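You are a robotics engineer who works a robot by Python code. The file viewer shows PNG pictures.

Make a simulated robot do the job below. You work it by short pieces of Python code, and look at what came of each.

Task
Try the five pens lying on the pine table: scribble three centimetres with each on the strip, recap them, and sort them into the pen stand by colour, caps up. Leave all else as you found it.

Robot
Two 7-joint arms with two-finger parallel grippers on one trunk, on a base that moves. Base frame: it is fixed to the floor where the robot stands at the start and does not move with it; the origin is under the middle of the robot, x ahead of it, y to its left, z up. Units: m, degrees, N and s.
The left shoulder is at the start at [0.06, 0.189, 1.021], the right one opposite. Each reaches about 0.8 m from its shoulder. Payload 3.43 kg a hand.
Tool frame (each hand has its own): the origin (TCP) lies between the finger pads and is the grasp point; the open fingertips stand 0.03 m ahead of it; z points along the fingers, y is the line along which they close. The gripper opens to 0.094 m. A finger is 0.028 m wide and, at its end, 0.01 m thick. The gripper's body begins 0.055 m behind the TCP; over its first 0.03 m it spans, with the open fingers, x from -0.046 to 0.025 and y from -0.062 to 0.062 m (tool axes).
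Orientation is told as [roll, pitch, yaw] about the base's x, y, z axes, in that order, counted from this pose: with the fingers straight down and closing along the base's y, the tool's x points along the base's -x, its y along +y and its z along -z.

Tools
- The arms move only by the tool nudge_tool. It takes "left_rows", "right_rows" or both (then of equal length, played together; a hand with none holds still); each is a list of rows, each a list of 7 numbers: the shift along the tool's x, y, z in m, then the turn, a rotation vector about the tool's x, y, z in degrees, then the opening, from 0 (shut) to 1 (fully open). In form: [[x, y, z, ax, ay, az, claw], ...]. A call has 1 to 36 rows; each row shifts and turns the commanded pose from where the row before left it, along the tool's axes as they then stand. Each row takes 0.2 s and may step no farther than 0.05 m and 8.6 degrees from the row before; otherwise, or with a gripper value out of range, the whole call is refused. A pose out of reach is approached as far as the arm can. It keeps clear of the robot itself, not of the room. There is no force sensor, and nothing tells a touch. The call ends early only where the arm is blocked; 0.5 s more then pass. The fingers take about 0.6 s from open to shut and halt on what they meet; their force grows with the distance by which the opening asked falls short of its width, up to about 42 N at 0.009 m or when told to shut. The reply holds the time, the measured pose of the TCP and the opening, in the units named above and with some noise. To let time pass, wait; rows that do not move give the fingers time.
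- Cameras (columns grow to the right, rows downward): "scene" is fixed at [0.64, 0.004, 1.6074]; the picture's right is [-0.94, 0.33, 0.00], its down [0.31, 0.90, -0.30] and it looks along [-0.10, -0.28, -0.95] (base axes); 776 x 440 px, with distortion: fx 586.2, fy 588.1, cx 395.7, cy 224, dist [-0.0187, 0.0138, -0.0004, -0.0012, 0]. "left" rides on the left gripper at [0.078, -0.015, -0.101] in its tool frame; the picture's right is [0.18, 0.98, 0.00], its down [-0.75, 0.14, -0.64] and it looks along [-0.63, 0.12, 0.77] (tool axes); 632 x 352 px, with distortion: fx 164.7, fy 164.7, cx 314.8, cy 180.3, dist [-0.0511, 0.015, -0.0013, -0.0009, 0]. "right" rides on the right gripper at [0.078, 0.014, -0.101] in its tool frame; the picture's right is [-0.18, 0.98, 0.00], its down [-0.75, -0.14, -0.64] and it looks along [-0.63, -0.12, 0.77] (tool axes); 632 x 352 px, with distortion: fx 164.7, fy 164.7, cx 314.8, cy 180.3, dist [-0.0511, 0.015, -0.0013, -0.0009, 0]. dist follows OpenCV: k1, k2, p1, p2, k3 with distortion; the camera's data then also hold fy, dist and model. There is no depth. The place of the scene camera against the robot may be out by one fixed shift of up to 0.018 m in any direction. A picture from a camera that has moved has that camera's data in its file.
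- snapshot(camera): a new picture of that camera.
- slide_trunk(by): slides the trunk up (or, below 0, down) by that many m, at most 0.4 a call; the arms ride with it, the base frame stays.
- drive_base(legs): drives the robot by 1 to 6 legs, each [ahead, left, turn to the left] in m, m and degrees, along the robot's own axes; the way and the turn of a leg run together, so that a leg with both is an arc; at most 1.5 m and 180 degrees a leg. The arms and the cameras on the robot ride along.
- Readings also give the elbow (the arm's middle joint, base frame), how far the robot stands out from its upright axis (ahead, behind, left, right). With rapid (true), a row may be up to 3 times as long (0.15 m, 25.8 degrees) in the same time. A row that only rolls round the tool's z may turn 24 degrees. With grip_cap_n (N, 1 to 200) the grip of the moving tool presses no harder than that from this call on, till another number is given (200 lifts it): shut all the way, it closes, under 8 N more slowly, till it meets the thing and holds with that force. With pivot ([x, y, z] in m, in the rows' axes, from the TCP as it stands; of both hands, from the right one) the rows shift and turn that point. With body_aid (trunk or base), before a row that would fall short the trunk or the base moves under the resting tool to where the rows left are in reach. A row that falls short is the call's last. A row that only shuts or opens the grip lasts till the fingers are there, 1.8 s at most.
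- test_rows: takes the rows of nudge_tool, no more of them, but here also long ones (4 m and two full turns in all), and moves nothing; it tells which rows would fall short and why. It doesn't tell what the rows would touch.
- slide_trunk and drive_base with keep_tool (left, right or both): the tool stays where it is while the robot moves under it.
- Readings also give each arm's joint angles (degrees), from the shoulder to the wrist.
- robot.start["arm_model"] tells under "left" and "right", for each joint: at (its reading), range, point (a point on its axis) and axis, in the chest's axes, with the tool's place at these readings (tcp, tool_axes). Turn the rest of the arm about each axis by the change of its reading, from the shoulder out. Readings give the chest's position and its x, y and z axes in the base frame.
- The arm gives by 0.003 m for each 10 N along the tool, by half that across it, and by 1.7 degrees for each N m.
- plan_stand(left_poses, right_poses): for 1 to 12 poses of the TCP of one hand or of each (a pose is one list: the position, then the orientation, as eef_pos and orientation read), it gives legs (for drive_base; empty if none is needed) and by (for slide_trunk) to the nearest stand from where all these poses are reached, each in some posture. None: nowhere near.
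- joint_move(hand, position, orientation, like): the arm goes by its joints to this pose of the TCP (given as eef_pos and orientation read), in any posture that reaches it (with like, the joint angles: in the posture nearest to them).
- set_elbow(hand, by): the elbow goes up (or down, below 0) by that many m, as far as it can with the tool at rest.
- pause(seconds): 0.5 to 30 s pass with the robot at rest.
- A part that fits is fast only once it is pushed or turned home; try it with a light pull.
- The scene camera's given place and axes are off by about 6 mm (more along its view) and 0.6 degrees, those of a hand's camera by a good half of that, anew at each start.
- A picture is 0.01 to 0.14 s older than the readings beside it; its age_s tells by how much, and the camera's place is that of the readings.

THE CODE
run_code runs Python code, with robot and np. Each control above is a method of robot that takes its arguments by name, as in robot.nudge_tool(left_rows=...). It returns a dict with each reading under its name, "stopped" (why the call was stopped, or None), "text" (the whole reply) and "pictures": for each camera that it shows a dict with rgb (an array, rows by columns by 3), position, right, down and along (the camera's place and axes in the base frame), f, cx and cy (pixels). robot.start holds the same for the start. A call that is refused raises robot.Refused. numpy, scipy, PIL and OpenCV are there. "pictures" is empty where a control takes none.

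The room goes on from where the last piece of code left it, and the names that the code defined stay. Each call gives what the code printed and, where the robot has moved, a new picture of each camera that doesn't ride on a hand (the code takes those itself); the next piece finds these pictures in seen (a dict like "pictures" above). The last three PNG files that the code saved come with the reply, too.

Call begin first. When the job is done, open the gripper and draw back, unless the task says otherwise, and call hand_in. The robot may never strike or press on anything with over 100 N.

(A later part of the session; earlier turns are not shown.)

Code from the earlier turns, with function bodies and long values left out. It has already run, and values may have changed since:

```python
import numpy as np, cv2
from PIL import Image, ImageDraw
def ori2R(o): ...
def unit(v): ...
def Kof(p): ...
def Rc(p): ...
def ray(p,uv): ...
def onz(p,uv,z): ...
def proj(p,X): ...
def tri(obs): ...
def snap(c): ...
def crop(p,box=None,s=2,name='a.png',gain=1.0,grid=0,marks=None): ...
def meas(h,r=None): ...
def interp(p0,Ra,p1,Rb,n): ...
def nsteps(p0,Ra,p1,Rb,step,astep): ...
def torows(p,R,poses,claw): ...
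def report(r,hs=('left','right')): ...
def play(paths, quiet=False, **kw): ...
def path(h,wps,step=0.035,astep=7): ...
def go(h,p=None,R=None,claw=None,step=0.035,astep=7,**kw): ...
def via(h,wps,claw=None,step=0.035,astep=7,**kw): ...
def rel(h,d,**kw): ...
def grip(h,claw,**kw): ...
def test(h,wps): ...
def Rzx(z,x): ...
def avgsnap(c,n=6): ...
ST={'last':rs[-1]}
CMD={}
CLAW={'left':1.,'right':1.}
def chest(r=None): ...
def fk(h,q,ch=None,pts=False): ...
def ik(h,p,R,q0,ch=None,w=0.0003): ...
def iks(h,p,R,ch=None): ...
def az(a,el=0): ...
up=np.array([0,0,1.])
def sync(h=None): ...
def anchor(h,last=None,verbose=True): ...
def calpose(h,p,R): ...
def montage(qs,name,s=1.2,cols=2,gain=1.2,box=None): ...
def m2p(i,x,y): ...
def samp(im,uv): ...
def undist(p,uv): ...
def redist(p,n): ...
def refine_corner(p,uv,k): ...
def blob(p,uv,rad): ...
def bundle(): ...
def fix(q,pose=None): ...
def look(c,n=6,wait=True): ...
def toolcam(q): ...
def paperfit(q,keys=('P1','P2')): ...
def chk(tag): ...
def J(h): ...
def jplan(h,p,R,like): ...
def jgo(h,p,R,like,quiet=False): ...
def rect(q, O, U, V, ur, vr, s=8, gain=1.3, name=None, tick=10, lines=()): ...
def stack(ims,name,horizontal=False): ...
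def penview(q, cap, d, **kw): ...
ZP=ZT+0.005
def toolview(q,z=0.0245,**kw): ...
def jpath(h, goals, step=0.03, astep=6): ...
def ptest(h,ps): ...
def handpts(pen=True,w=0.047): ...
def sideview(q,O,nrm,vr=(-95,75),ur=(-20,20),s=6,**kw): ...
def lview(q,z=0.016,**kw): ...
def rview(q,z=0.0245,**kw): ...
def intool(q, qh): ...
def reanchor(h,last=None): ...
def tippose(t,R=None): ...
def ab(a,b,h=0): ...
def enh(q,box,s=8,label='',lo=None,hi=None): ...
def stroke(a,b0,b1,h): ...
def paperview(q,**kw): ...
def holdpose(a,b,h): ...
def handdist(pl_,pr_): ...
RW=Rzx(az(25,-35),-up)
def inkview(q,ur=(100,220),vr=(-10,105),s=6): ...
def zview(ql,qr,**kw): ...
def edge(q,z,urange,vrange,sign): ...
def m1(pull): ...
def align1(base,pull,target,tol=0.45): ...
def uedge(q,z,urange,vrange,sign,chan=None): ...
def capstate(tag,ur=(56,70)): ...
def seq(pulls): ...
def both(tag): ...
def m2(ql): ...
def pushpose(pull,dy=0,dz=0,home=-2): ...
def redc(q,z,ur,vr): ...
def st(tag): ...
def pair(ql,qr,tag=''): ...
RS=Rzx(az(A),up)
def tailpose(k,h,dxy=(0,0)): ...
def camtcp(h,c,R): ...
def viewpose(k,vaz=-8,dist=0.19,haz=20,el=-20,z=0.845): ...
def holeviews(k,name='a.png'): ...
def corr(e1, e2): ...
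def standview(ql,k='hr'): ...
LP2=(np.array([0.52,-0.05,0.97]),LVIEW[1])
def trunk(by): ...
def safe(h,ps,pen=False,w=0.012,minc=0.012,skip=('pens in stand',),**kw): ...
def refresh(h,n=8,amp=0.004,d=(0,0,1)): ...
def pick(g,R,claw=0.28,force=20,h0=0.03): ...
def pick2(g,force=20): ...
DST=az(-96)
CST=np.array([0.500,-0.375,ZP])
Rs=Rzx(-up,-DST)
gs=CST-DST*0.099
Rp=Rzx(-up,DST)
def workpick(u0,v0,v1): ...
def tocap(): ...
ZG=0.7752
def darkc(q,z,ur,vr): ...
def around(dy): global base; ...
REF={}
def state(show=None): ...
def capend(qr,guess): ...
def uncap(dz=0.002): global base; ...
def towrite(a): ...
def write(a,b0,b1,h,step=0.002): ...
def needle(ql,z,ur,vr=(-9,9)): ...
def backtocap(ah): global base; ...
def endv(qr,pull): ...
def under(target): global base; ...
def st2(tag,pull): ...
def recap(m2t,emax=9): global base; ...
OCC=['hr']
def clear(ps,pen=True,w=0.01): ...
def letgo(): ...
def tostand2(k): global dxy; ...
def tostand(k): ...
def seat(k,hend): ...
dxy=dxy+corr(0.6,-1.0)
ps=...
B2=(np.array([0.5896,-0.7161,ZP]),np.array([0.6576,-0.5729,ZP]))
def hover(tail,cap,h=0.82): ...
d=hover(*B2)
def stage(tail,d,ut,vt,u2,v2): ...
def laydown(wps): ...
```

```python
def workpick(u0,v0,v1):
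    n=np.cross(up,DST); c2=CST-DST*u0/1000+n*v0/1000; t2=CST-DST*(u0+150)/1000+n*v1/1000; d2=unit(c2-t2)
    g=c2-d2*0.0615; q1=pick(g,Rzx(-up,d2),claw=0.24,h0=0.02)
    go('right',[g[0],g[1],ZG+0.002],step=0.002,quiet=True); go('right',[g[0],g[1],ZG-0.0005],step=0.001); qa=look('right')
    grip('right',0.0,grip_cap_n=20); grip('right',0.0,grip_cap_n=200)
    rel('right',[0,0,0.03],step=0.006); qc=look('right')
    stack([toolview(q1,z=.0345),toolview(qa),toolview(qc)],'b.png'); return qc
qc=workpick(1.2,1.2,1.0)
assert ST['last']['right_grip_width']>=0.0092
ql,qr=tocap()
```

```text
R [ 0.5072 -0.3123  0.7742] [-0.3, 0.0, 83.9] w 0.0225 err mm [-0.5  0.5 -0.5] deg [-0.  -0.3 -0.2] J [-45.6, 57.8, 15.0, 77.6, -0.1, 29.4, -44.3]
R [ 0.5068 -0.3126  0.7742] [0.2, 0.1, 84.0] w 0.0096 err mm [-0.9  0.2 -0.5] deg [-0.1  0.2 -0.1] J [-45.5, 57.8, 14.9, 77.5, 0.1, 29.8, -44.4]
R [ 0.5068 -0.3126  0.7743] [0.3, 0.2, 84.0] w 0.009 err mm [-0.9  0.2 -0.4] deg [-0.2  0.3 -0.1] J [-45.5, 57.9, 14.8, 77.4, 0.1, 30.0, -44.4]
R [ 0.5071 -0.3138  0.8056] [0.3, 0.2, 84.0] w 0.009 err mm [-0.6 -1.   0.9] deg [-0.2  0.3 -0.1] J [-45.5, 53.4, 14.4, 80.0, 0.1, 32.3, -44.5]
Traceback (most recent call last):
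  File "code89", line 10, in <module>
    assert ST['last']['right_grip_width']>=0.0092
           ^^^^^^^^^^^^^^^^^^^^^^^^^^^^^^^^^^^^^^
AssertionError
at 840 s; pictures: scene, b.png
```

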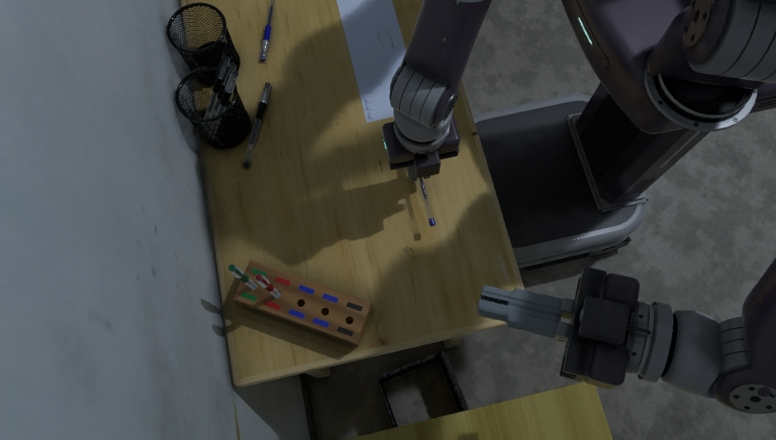

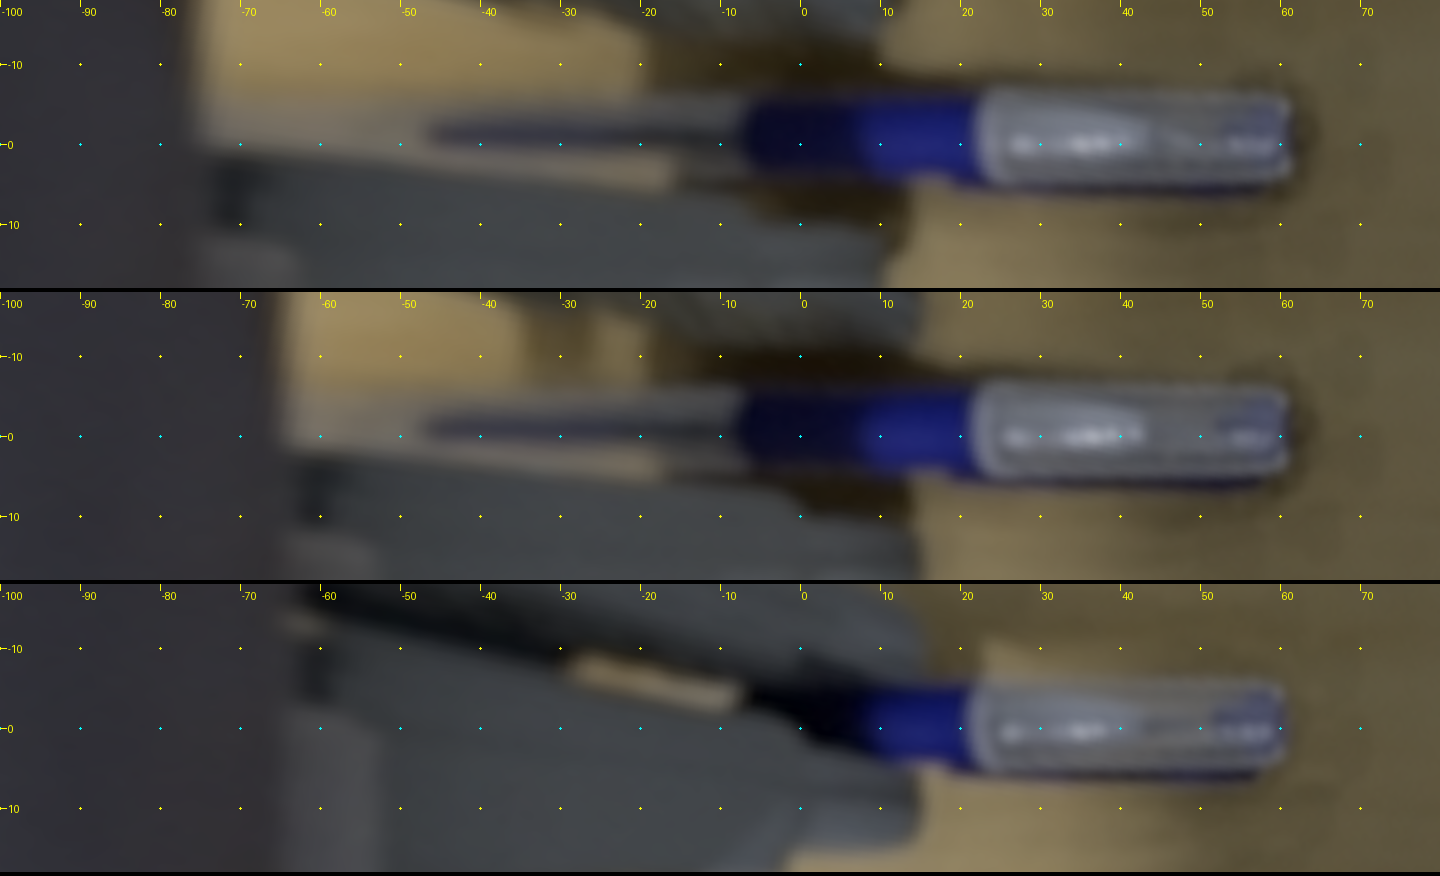

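```python
ql,qr=tocap()
```

```text
jpath 26 [-10.  33.  25. 118. -46. -87.   3.] tcp [ 0.494 -0.502  0.932] [ 0.62  -0.408  1.02 ] cam min z 0.919
every row is in reach {'table': 0.148, 'wall': 0.14, 'cups': 0.083, 'stand': 0.237, 'pens in stand': 0.254} hands 0.272
R [ 0.5735 -0.4284  1.0239] [-16.3, -89.9, 66.2] w 0.009 err mm [-0.8  0.4  3.9] deg [-0.1  0.  -0.1] J [-10.3, 20.5, 43.8, 106.7, -45.8, -83.5, 6.4]
every row is in reach {'table': 0.105, 'wall': 0.238, 'cups': 0.178, 'stand': 0.171, 'pens in stand': 0.204} hands 0.025
L [ 0.5467 -0.3626  0.9559] [-60.1, -89.6, 10.4] w 0.0375 err mm [-4.1  0.7 -1.1] deg [-0.1  0.4  0.3] J [12.5, 11.7, 76.3, 92.4, -56.3, -90.1, -0.1]
anchor left 6 mm [-4.09  0.12 -1.03] sd [0.46 0.56 0.76] deg [-0.022  0.282  0.217]
anchor right 6 mm [-1.04 -0.67  1.  ] sd [0.99 0.94 0.57] deg [-0.185  0.113 -0.233]
at 865 s; pictures: scene, a.png
```

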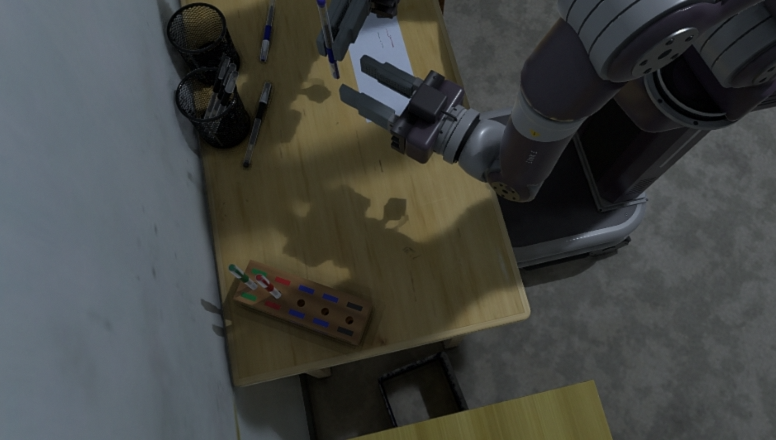

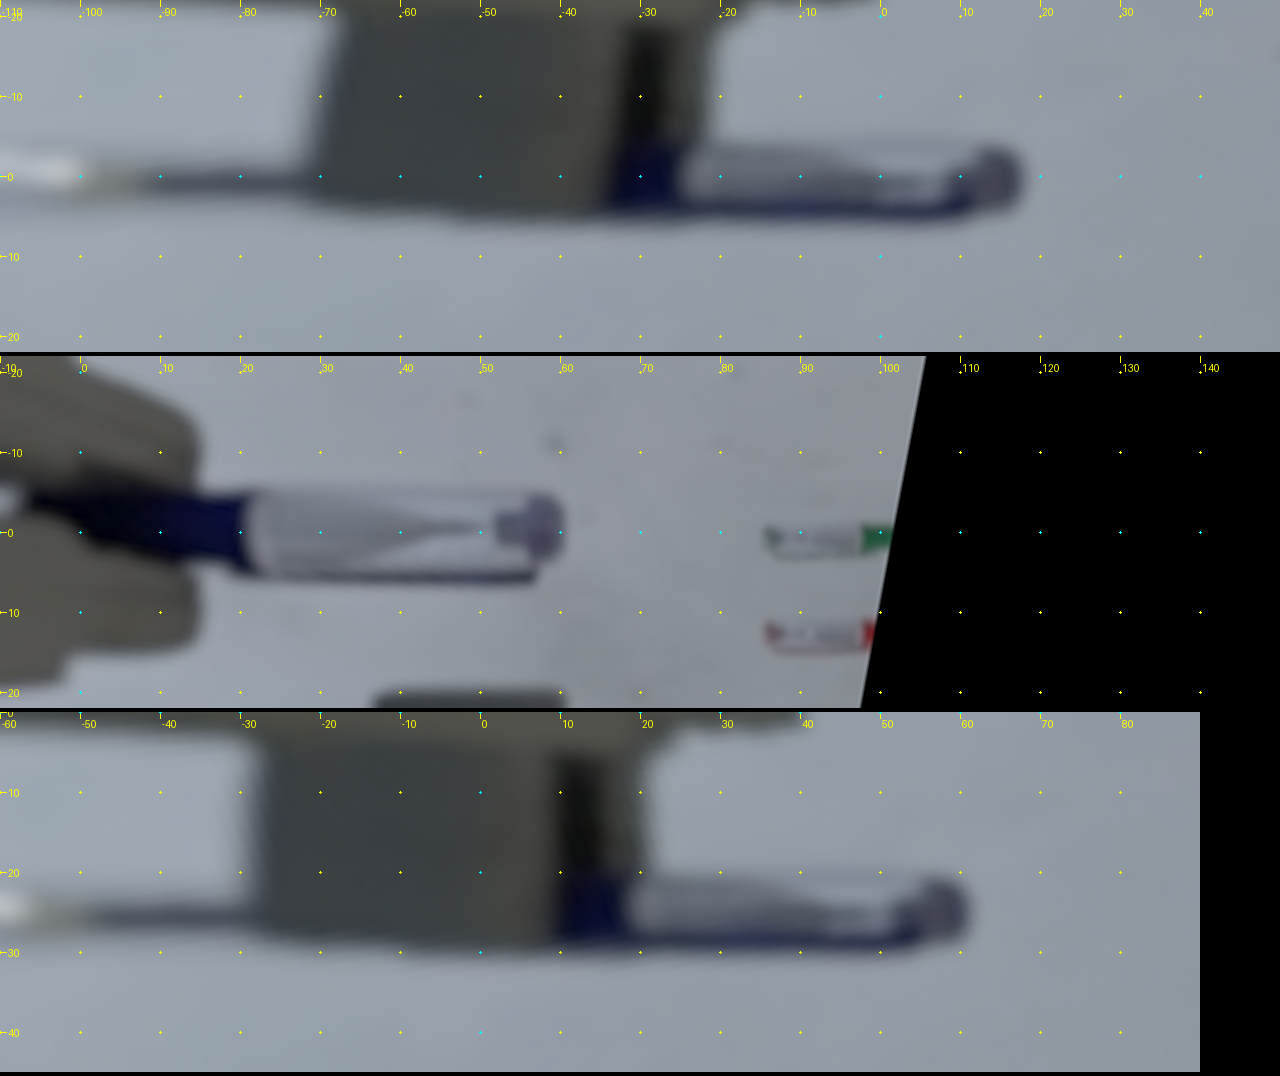

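```python
ql,qr=around(1.1); Image.open('a.png').save('c.png')
ce=uedge(ql and toolcam(ql) or ql,.018,(14,26),(-3,2),1); print('cap end in left',ce)
uncap((20.8-ce)/1000)
```

```text
m1 -16.96 cap in left [15.06 -0.39]
m1 -12.9 cap in left [15.91 -1.04]
cap end in left 18.05
L [ 0.5768 -0.3928  0.9598] [10.5, -90.0, -60.8] w 0.0101 err mm [-1.9  1.2  0. ] deg [ 0.   0.  -0.3] J [4.9, 14.4, 72.9, 88.4, -49.4, -87.1, 3.2]
ref {'end': 60.5, 'm1': -11.21, 'm2': 4.25} [17.4069 -0.204 ] [58.5204 -0.2451]
L [ 0.5791 -0.3937  0.9486] [29.9, -89.9, -80.2] w 0.0101 err mm [0.4 0.3 0.9] deg [ 0.1  0.  -0.3] J [5.0, 16.8, 73.4, 86.4, -49.3, -87.7, 2.5]
L [ 0.5785 -0.3941  0.929 ] [45.2, -89.8, -95.5] w 0.0101 err mm [-0.2 -0.1 -0.7] deg [ 0.2 -0.  -0.3] J [4.8, 21.1, 74.1, 82.9, -49.1, -88.7, 1.3]
at 876 s; pictures: scene, c.png, a.png, b.png
```

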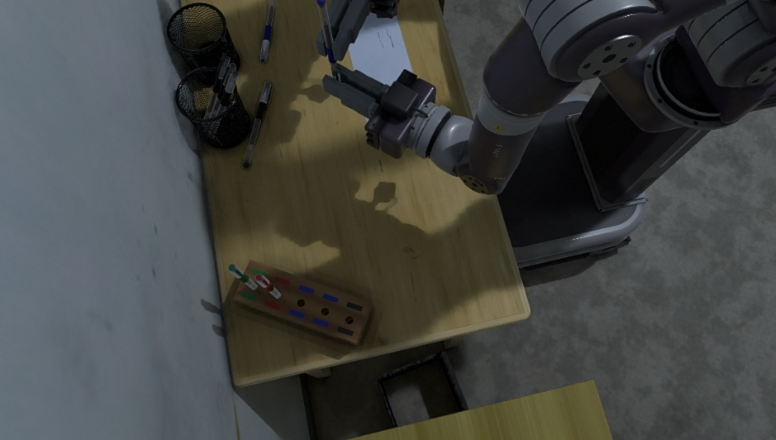

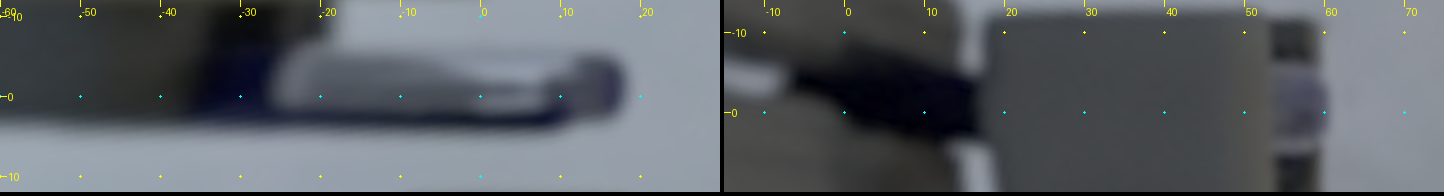

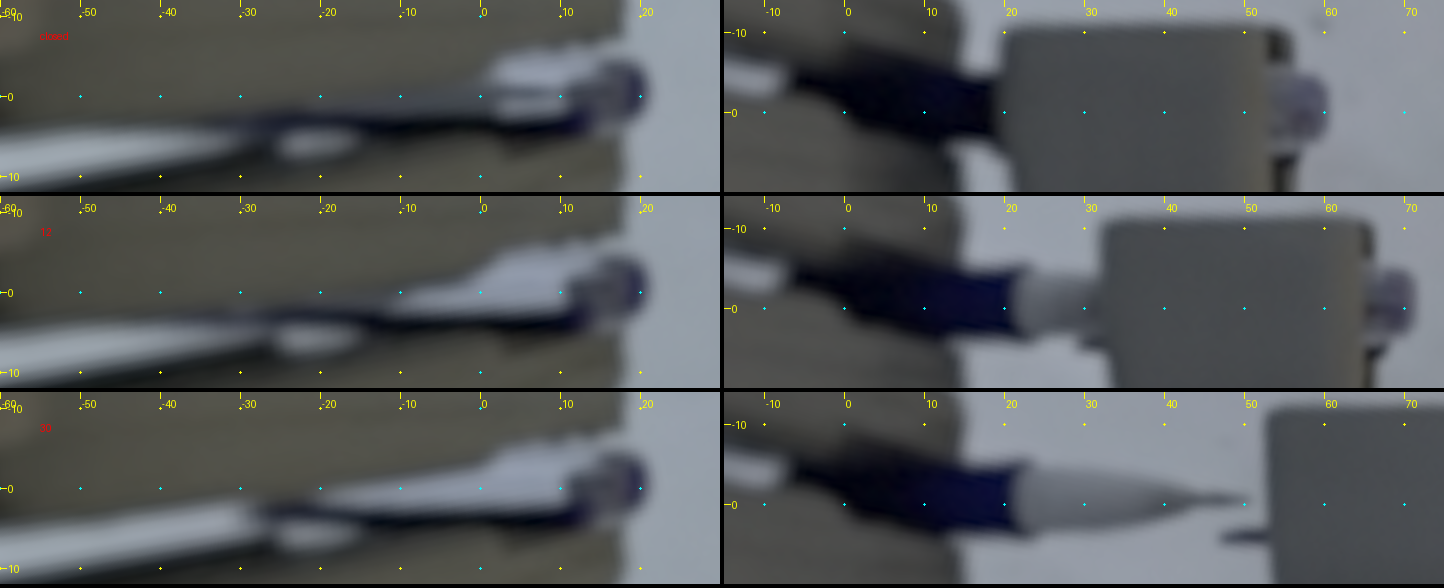

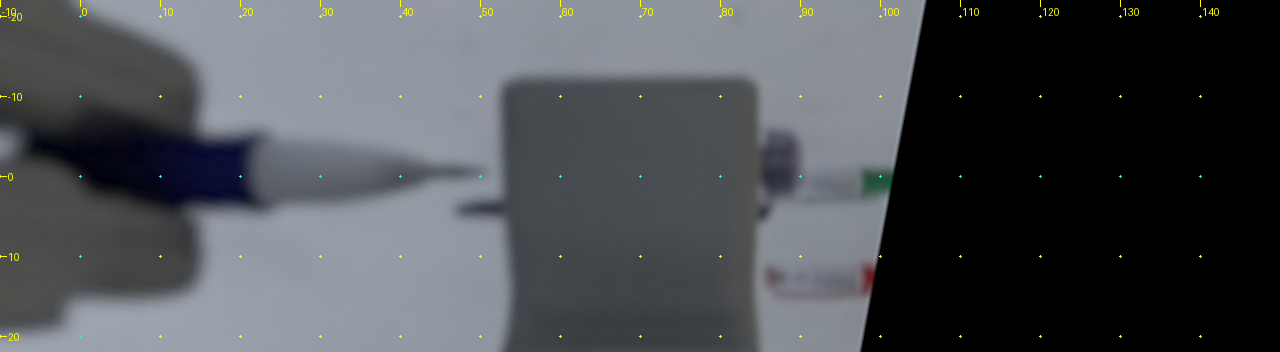

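```python
TIP=np.array([0.0515,-0.0004,0.0240])
ah=towrite(48)
write(48,134,172,-3.3)
```

```text
every row is in reach {'table': 0.027, 'wall': 0.216, 'cups': 0.13, 'stand': 0.294, 'pens in stand': 0.287} hands 0.127
R [ 0.503  -0.602   0.8381] [0.3, -55.4, 25.0] w 0.009 err mm [ 3.5 -0.5  0.1] deg [ 0.3 -0.3  0.2] J [12.4, 29.3, 52.0, 112.4, -38.6, -65.7, -10.2]
every row is in reach {'table': 0.019, 'wall': 0.243, 'cups': 0.139, 'stand': 0.176, 'pens in stand': 0.201} hands 0.096
L [ 0.5065 -0.4468  0.7965] [0.1, -22.1, -100.1] w 0.0101 err mm [-0.4  1.  -2.7] deg [-0.1 -0.1 -0.1] J [-16.7, 30.9, 46.1, 86.0, -117.3, -24.4, 43.2]
anchor left 6 mm [ 0.28 -1.22 -0.37] sd [0.44 1.07 0.63] deg [-0.117 -0.089 -0.056]
anchor right 8 mm [ 1.08  0.16 -0.39] sd [1.27 0.94 0.79] deg [ 0.3   -0.205  0.167]
hold 0 0.7
hold -2 -1.0
hold -4 0.2
tip heights [-2.0, -2.4]
at 912 s; pictures: scene, a.png, b.png
```

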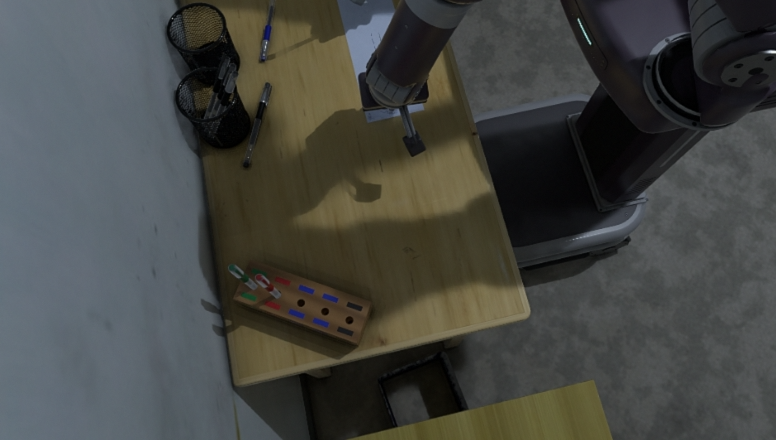

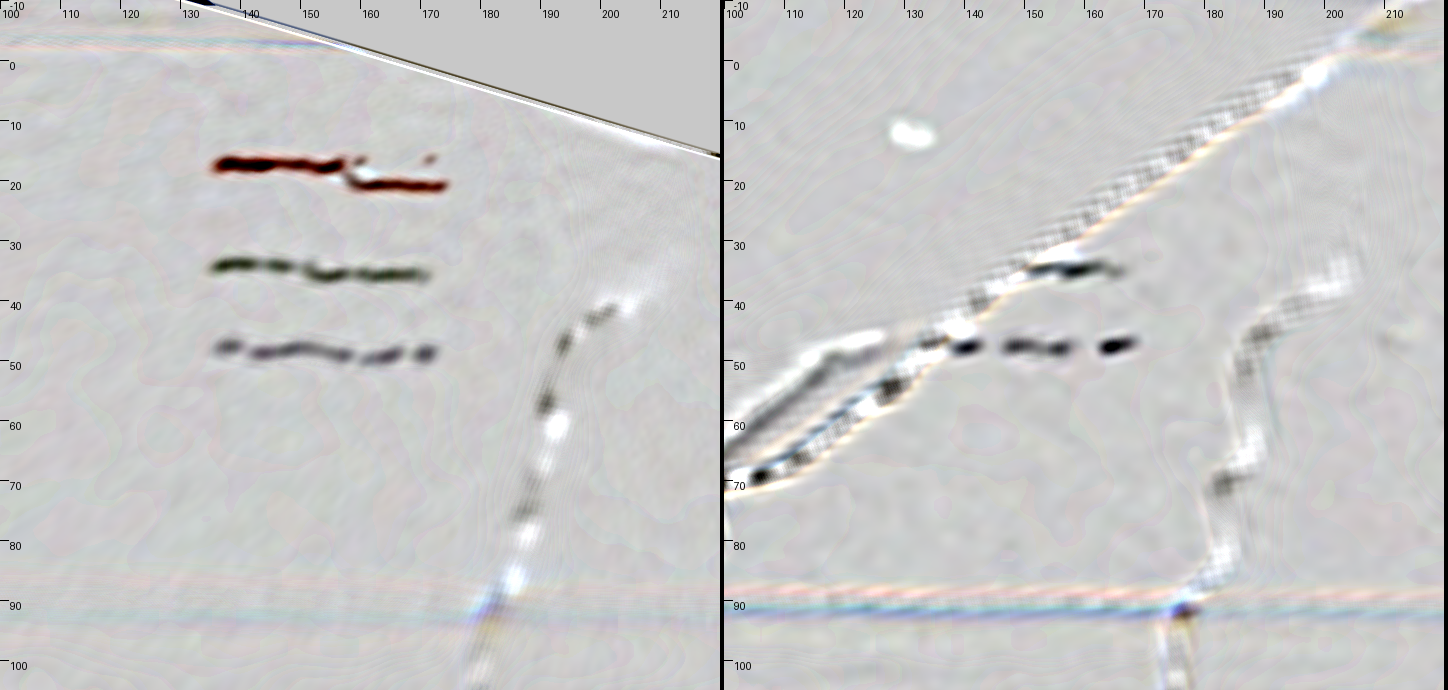

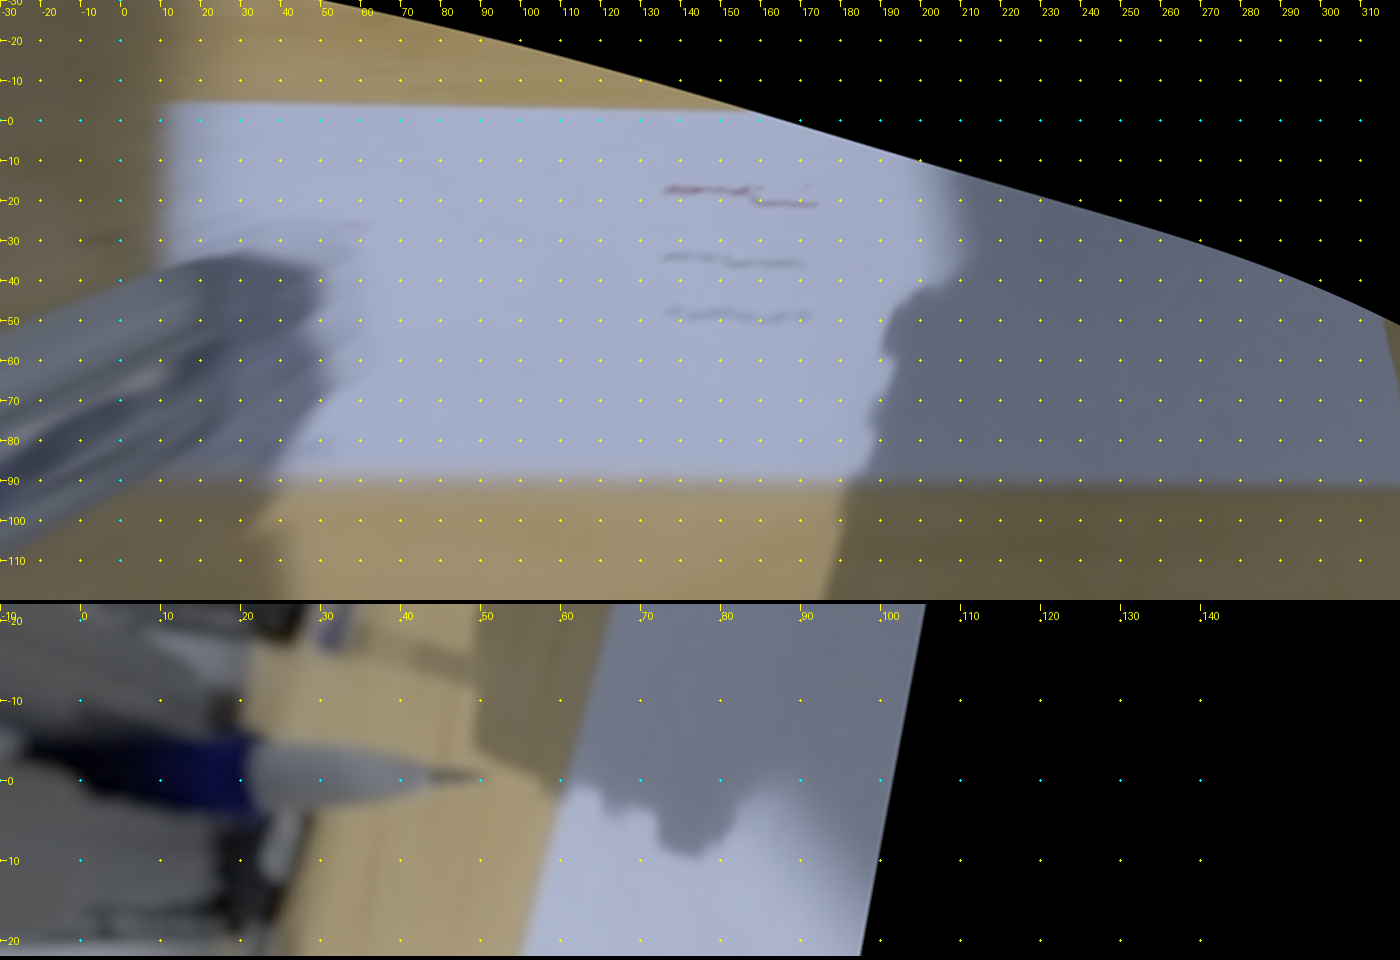

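```python
def inkcheck(a,hs=(30,33)):
    ims=[]
    for i,h in enumerate(hs):
        go('right',tippose(ab(a+38+i,185+2*i,h)),quiet=True); q=look('right',10); ims.append(inkview(q,(115,195),(5,95),8))
    stack(ims,'a.png',True)
print(clear([(tippose(ab(88,185,30)),RW)]))
inkcheck(48)
```

```text
{'table': 0.022, 'wall': 0.199, 'cups': 0.112, 'stand': 0.376, 'pens in stand': 0.389}
at 915 s; pictures: scene, a.png
```

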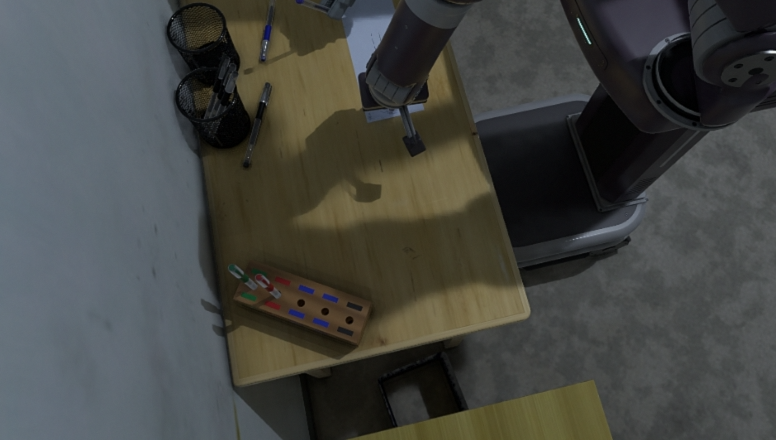

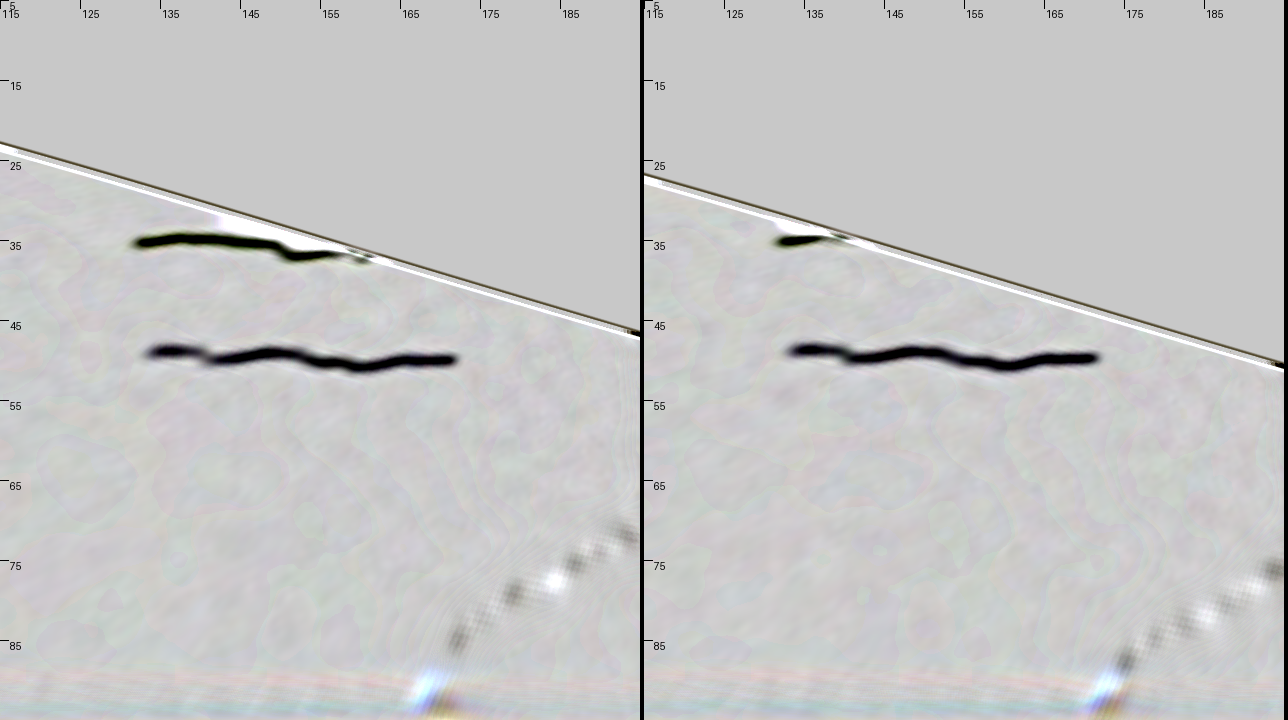

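```python
backtocap(ah); Image.open('a.png').save('b.png')
under(-11.2)
M2R=(-39,-34)
def m2(ql): return edge(ql,.018,M2R,(1,7),1)
print('m2 ref',m2(REF['ql']),'m2 with nothing',m2(REF['ql30']))
```

```text
every row is in reach {'table': 0.043, 'wall': 0.243, 'cups': 0.139, 'stand': 0.176, 'pens in stand': 0.201} hands 0.099
L [ 0.5204 -0.2708  0.9997] [4.2, -89.9, -54.3] w 0.0101 err mm [ 0.4 -0.8 -0.3] deg [ 0.1  0.1 -0.1] J [37.1, 2.6, 66.9, 104.8, -81.4, -89.1, 5.6]
every row is in reach {'table': 0.05, 'wall': 0.2, 'cups': 0.118, 'stand': 0.288, 'pens in stand': 0.266} hands 0.108
R [ 0.5752 -0.4282  1.0204] [58.2, -89.9, -8.2] w 0.0091 err mm [0.9 0.6 0.4] deg [0.  0.1 0. ] J [-10.3, 22.7, 39.6, 109.1, -46.0, -83.9, 6.4]
anchor left 6 mm [-1.51 -0.19  0.92] sd [0.68 0.71 1.08] deg [ 0.094  0.068 -0.233]
anchor right 6 mm [ 0.63  1.13 -0.68] sd [0.72 0.58 0.62] deg [ 0.049  0.228 -0.   ]
needle y -2.49
needle y -0.36
  m1 -9.67  m1 -11.38
  m1 -12.64  m1 -11.16
end (91.93, -0.2) then (89.75, -1.37) -12.43 home (60.5, -0.35) 0.0101
m2 ref 4.44 m2 with nothing 2.78
at 949 s; pictures: scene, b.png, a.png
```

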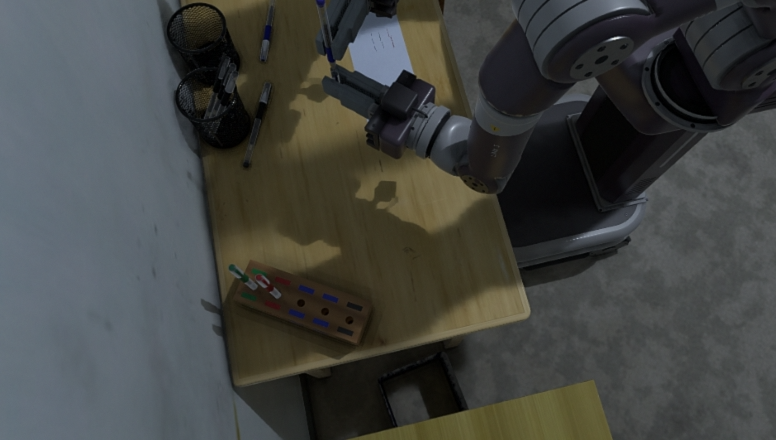

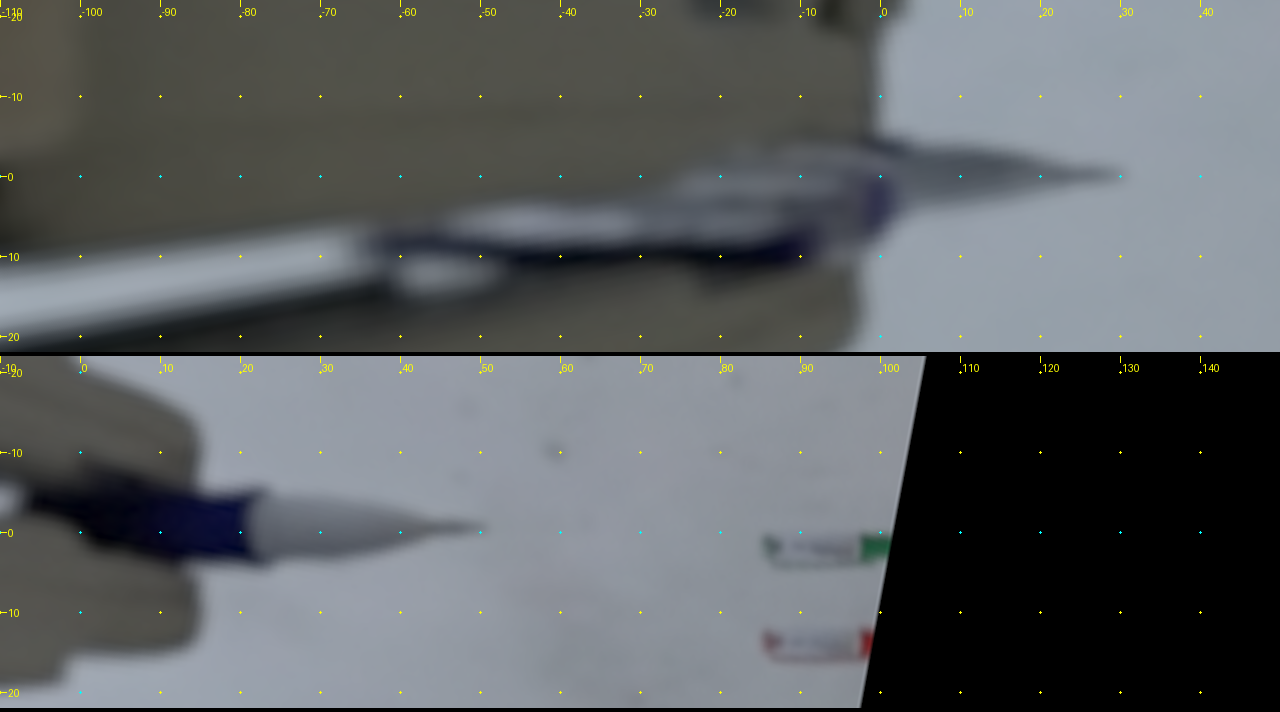

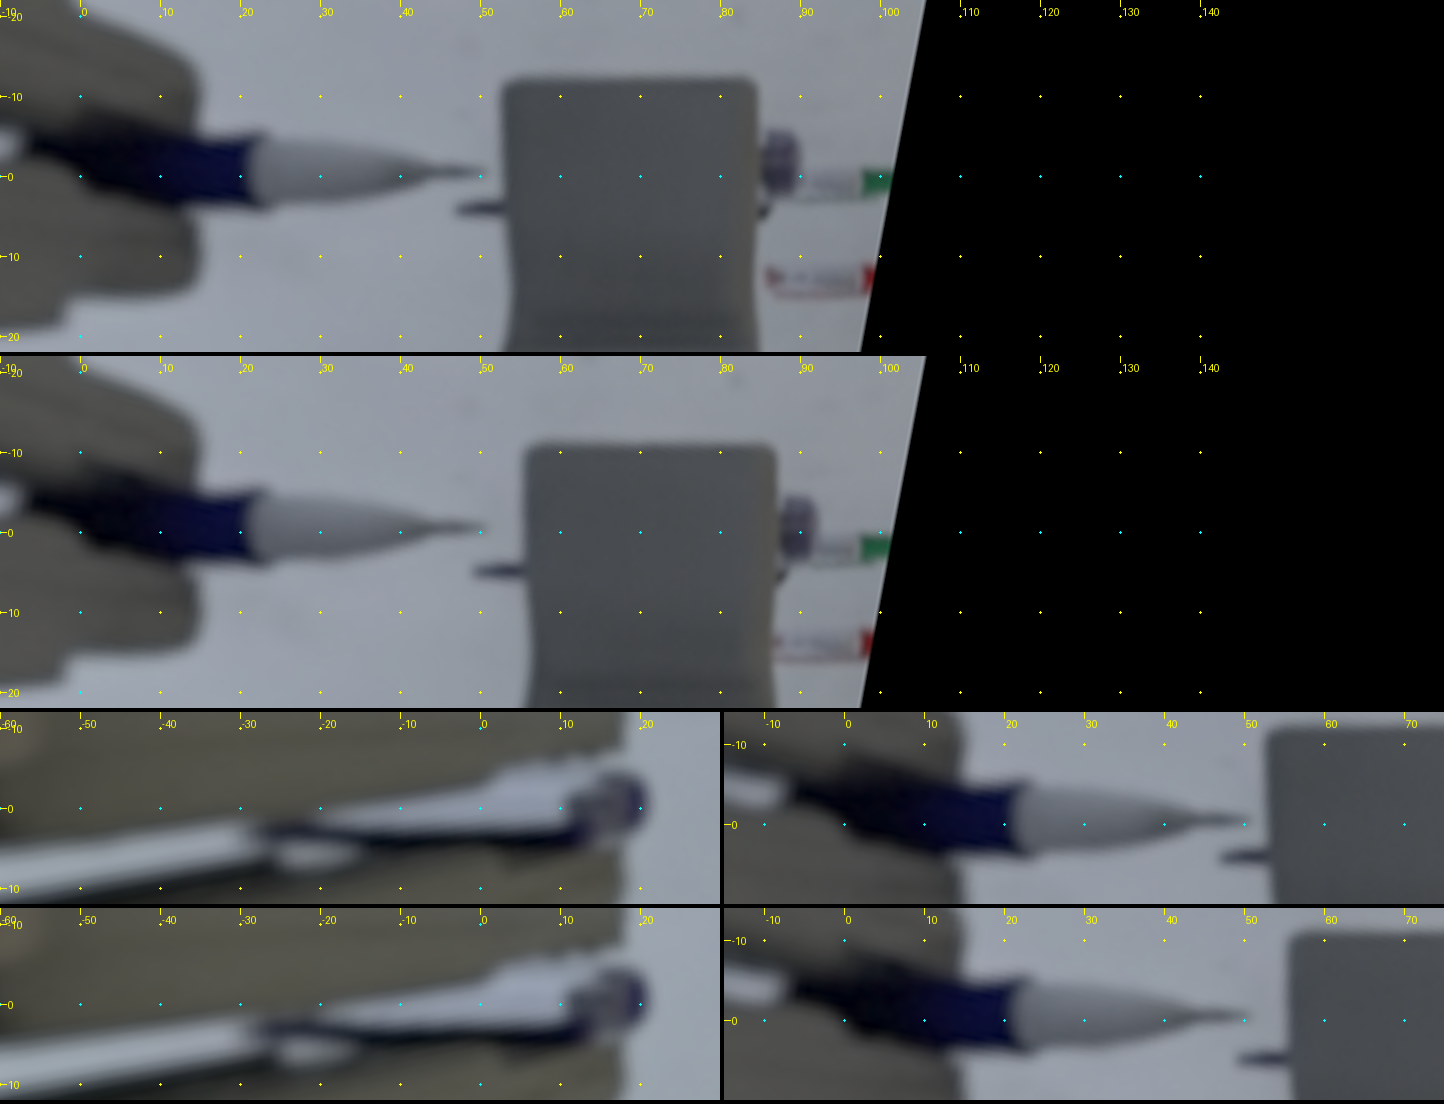

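```python
recap(4.4); print(REF['end'])
```

```text
18 end 78.7 endv -0.14 m2 3.3 z 0.9414 1.0007 w 0.0101
12 end 72.88 endv 0.94 m2 3.48 z 0.9472 1.0008 w 0.0101
12 end 71.81 endv -0.1 m2 3.63 z 0.9485 1.0008 w 0.0101
6 end 65.61 endv -0.38 m2 3.99 z 0.9548 1.0008 w 0.0101
3 end 63.57 endv -0.79 m2 4.17 z 0.9558 1.0004 w 0.0101
push 0 end 60.6 endv -0.73 m2 4.03 z 0.9596 1.0006 w 0.0101
push 3 end 60.08 endv -0.86 m2 4.02 z 0.9616 1.002 w 0.0101
push 6 end 60.05 endv -0.76 m2 4.19 z 0.965 1.0047 w 0.0101
push 9 end 60.04 endv -0.88 m2 4.3 z 0.9667 1.0058 w 0.0101
push 3 end 60.15 endv -0.67 m2 4.17 z 0.9616 1.003 w 0.0101
push 0 end 60.45 endv -0.26 m2 4.35 z 0.9598 1.0002 w 0.0101
push -1 end 60.48 endv -0.27 m2 4.33 z 0.9594 0.9998 w 0.0101
push -2 end 60.48 endv -0.35 m2 4.39 z 0.9586 0.999 w 0.0101
push 0 end 60.48 endv -0.28 m2 4.34 z 0.9587 0.9996 w 0.0101
60.5
at 970 s; pictures: scene, a.png
```

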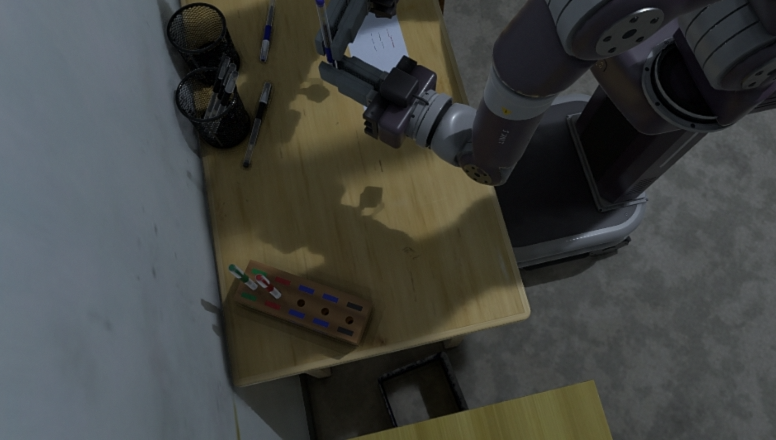

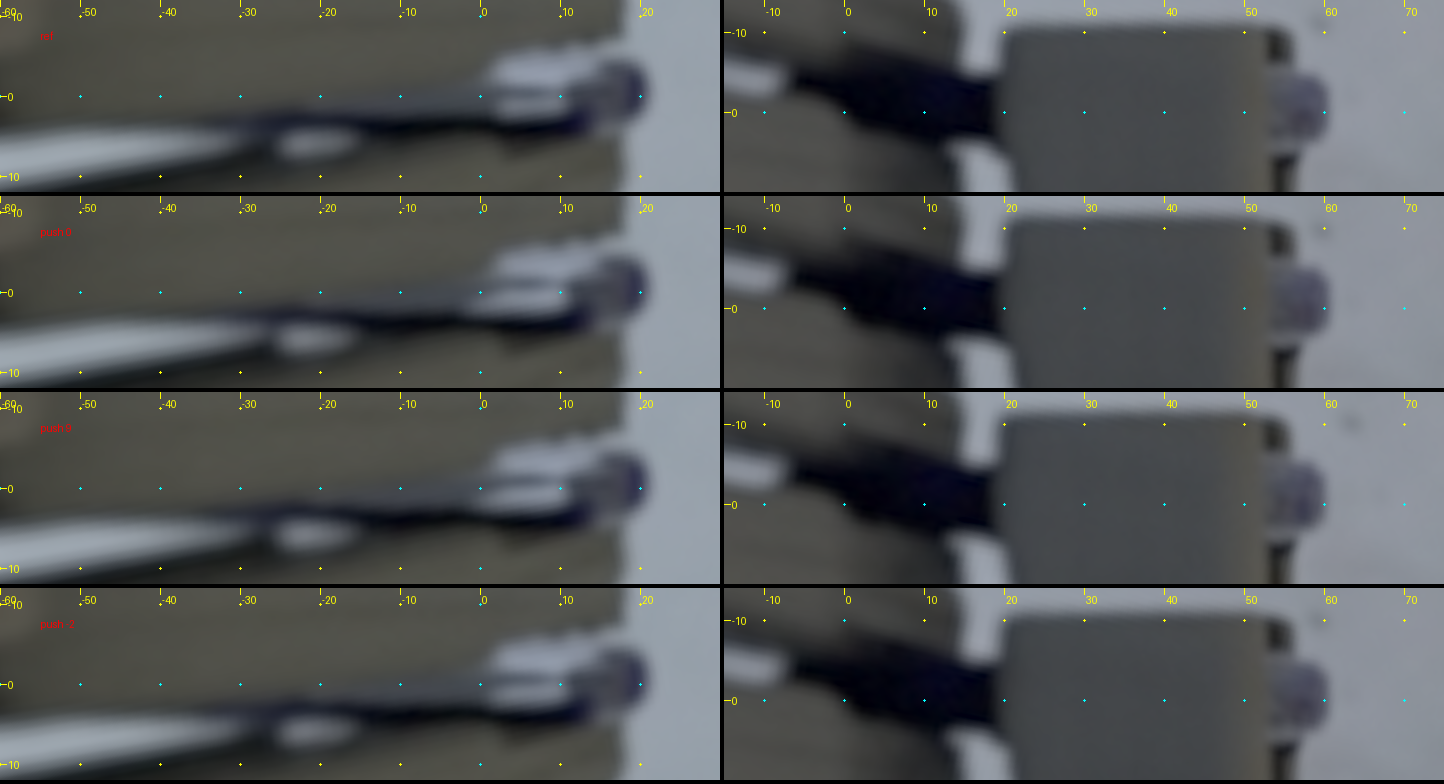

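```python
letgo(); tostand('hb1')
```

```text
end 60.44
every row is in reach {'table': 0.121, 'wall': 0.252, 'cups': 0.212, 'stand': 0.172, 'pens in stand': 0.207} hands 0.048
L [ 0.5227 -0.0479  1.0614] [0.6, -80.2, -35.6] w 0.033 err mm [2.7 2.1 1.4] deg [-0.  -0.2 -0. ] J [67.1, 8.1, 48.0, 93.1, -100.1, -84.6, 30.6]
chest 1.0939 -> [0.111, -0.413, 1.0054]
L [ 0.521  -0.0471  0.9715] [0.7, -80.2, -35.6] w 0.033 err mm [1.  2.9 0.4] deg [-0.  -0.2  0.1] J [67.0, 6.7, 50.4, 91.3, -100.1, -84.7, 31.3]
R [ 0.5525 -0.429   0.9991] [-88.5, -89.8, 138.5] w 0.0091 err mm [-1.8 -0.2 -2. ] deg [-0.1 -0.1  0. ] J [-10.5, 9.4, 35.1, 119.6, -46.6, -79.0, 11.2]
every row is in reach {'table': 0.084, 'wall': 0.097, 'cups': 0.098, 'stand': 0.039, 'pens in stand': 0.014} hands 0.166
R [ 0.7103 -0.2012  0.9181] [105.9, 89.6, -16.2] w 0.0091 err mm [-3.9 -2.4 -2.5] deg [-0.1 -0.4 -0.1] J [-33.2, 51.4, 35.2, 46.6, -40.6, -51.4, -152.1]
anchor right 6 mm [-2.37 -0.02 -2.03] sd [0.72 0.53 0.31] deg [-0.051 -0.176 -0.183]
R [ 0.7138 -0.1976  0.892 ] [70.9, 89.8, -50.9] w 0.0091 err mm [-0.4  1.2  1.4] deg [-0.2 -0.1  0.2] J [-33.2, 57.3, 33.6, 42.8, -41.1, -51.7, -151.8]
every row is in reach {'table': 0.066, 'wall': 0.169, 'cups': 0.318, 'stand': 0.068, 'pens in stand': 0.118} hands 0.053
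L [ 0.6513 -0.0967  0.8861] [-0.4, -69.8, 20.7] w 0.0023 err mm [1.5 0.2 3.3] deg [-0.2  0.1  0.3] J [19.6, 7.5, 61.8, 95.3, 7.8, -54.7, -2.1]
at 995 s; pictures: scene, c.png, a.png
```

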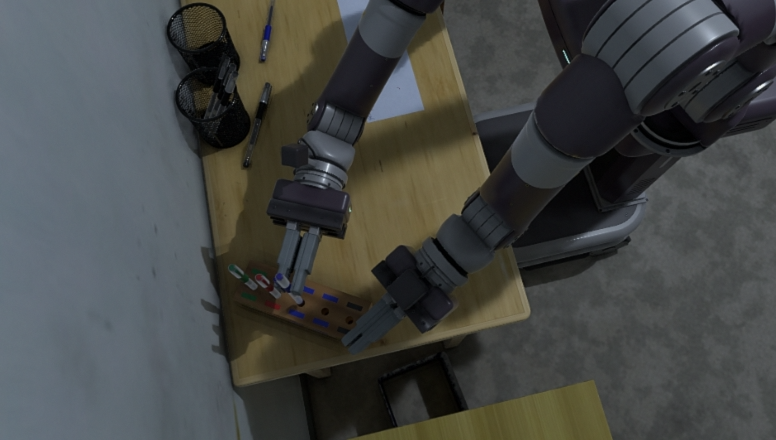

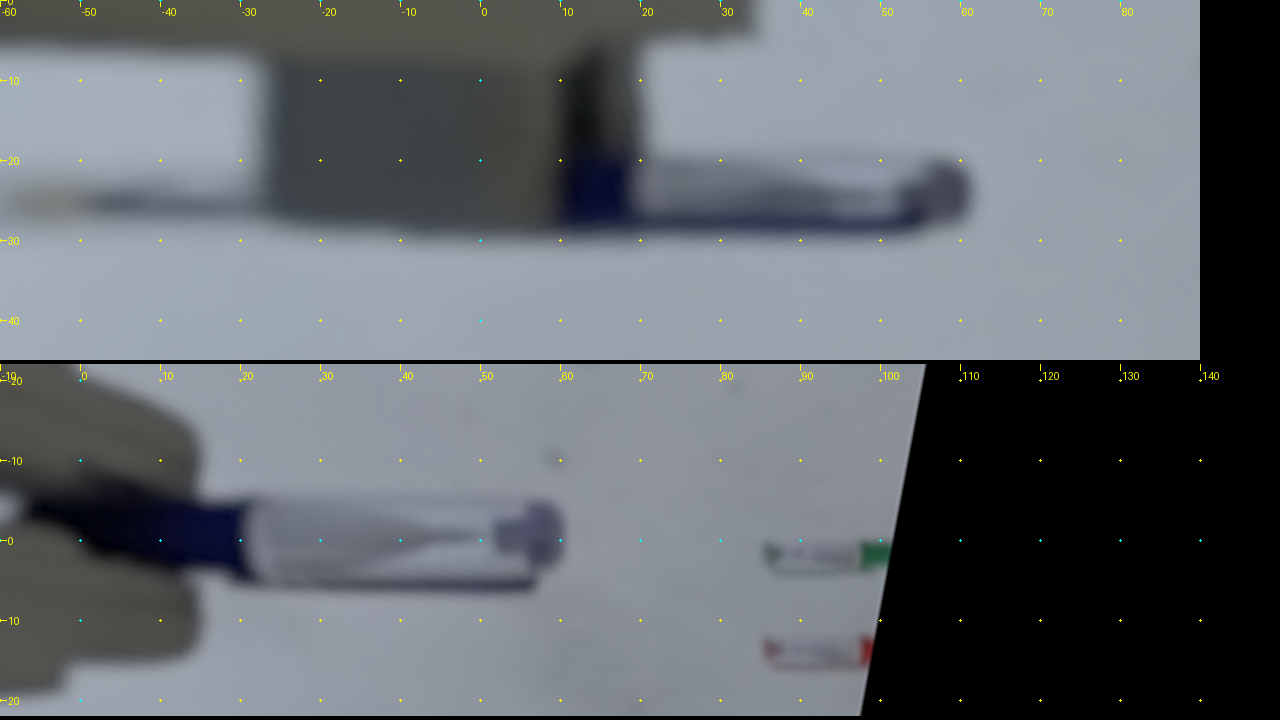

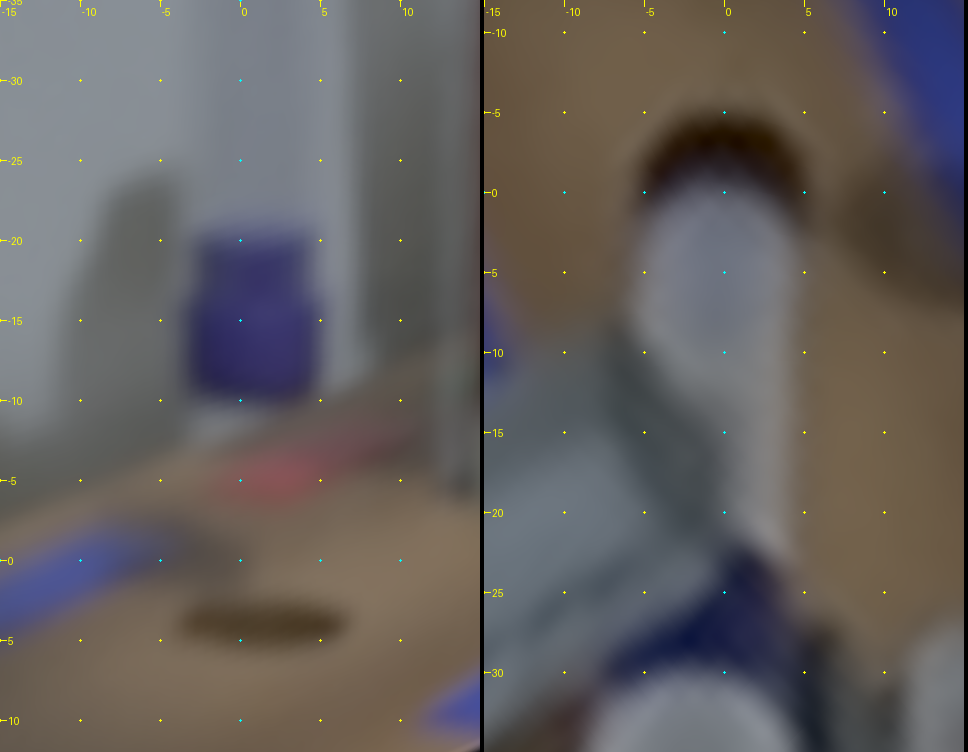

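```python
dxy=dxy+corr(-0.5,-0.3); go('right',tailpose('hb1',-1.5,dxy),step=0.0015); holeviews('hb1')
```

```text
R [ 0.7161 -0.2     0.8798] [78.6, 89.8, -43.1] w 0.0091 err mm [ 1.3 -0.6  0.7] deg [-0.1 -0.1  0.3] J [-33.1, 63.3, 32.6, 39.3, -40.5, -53.0, -153.0]
at 998 s; pictures: scene, a.png
```

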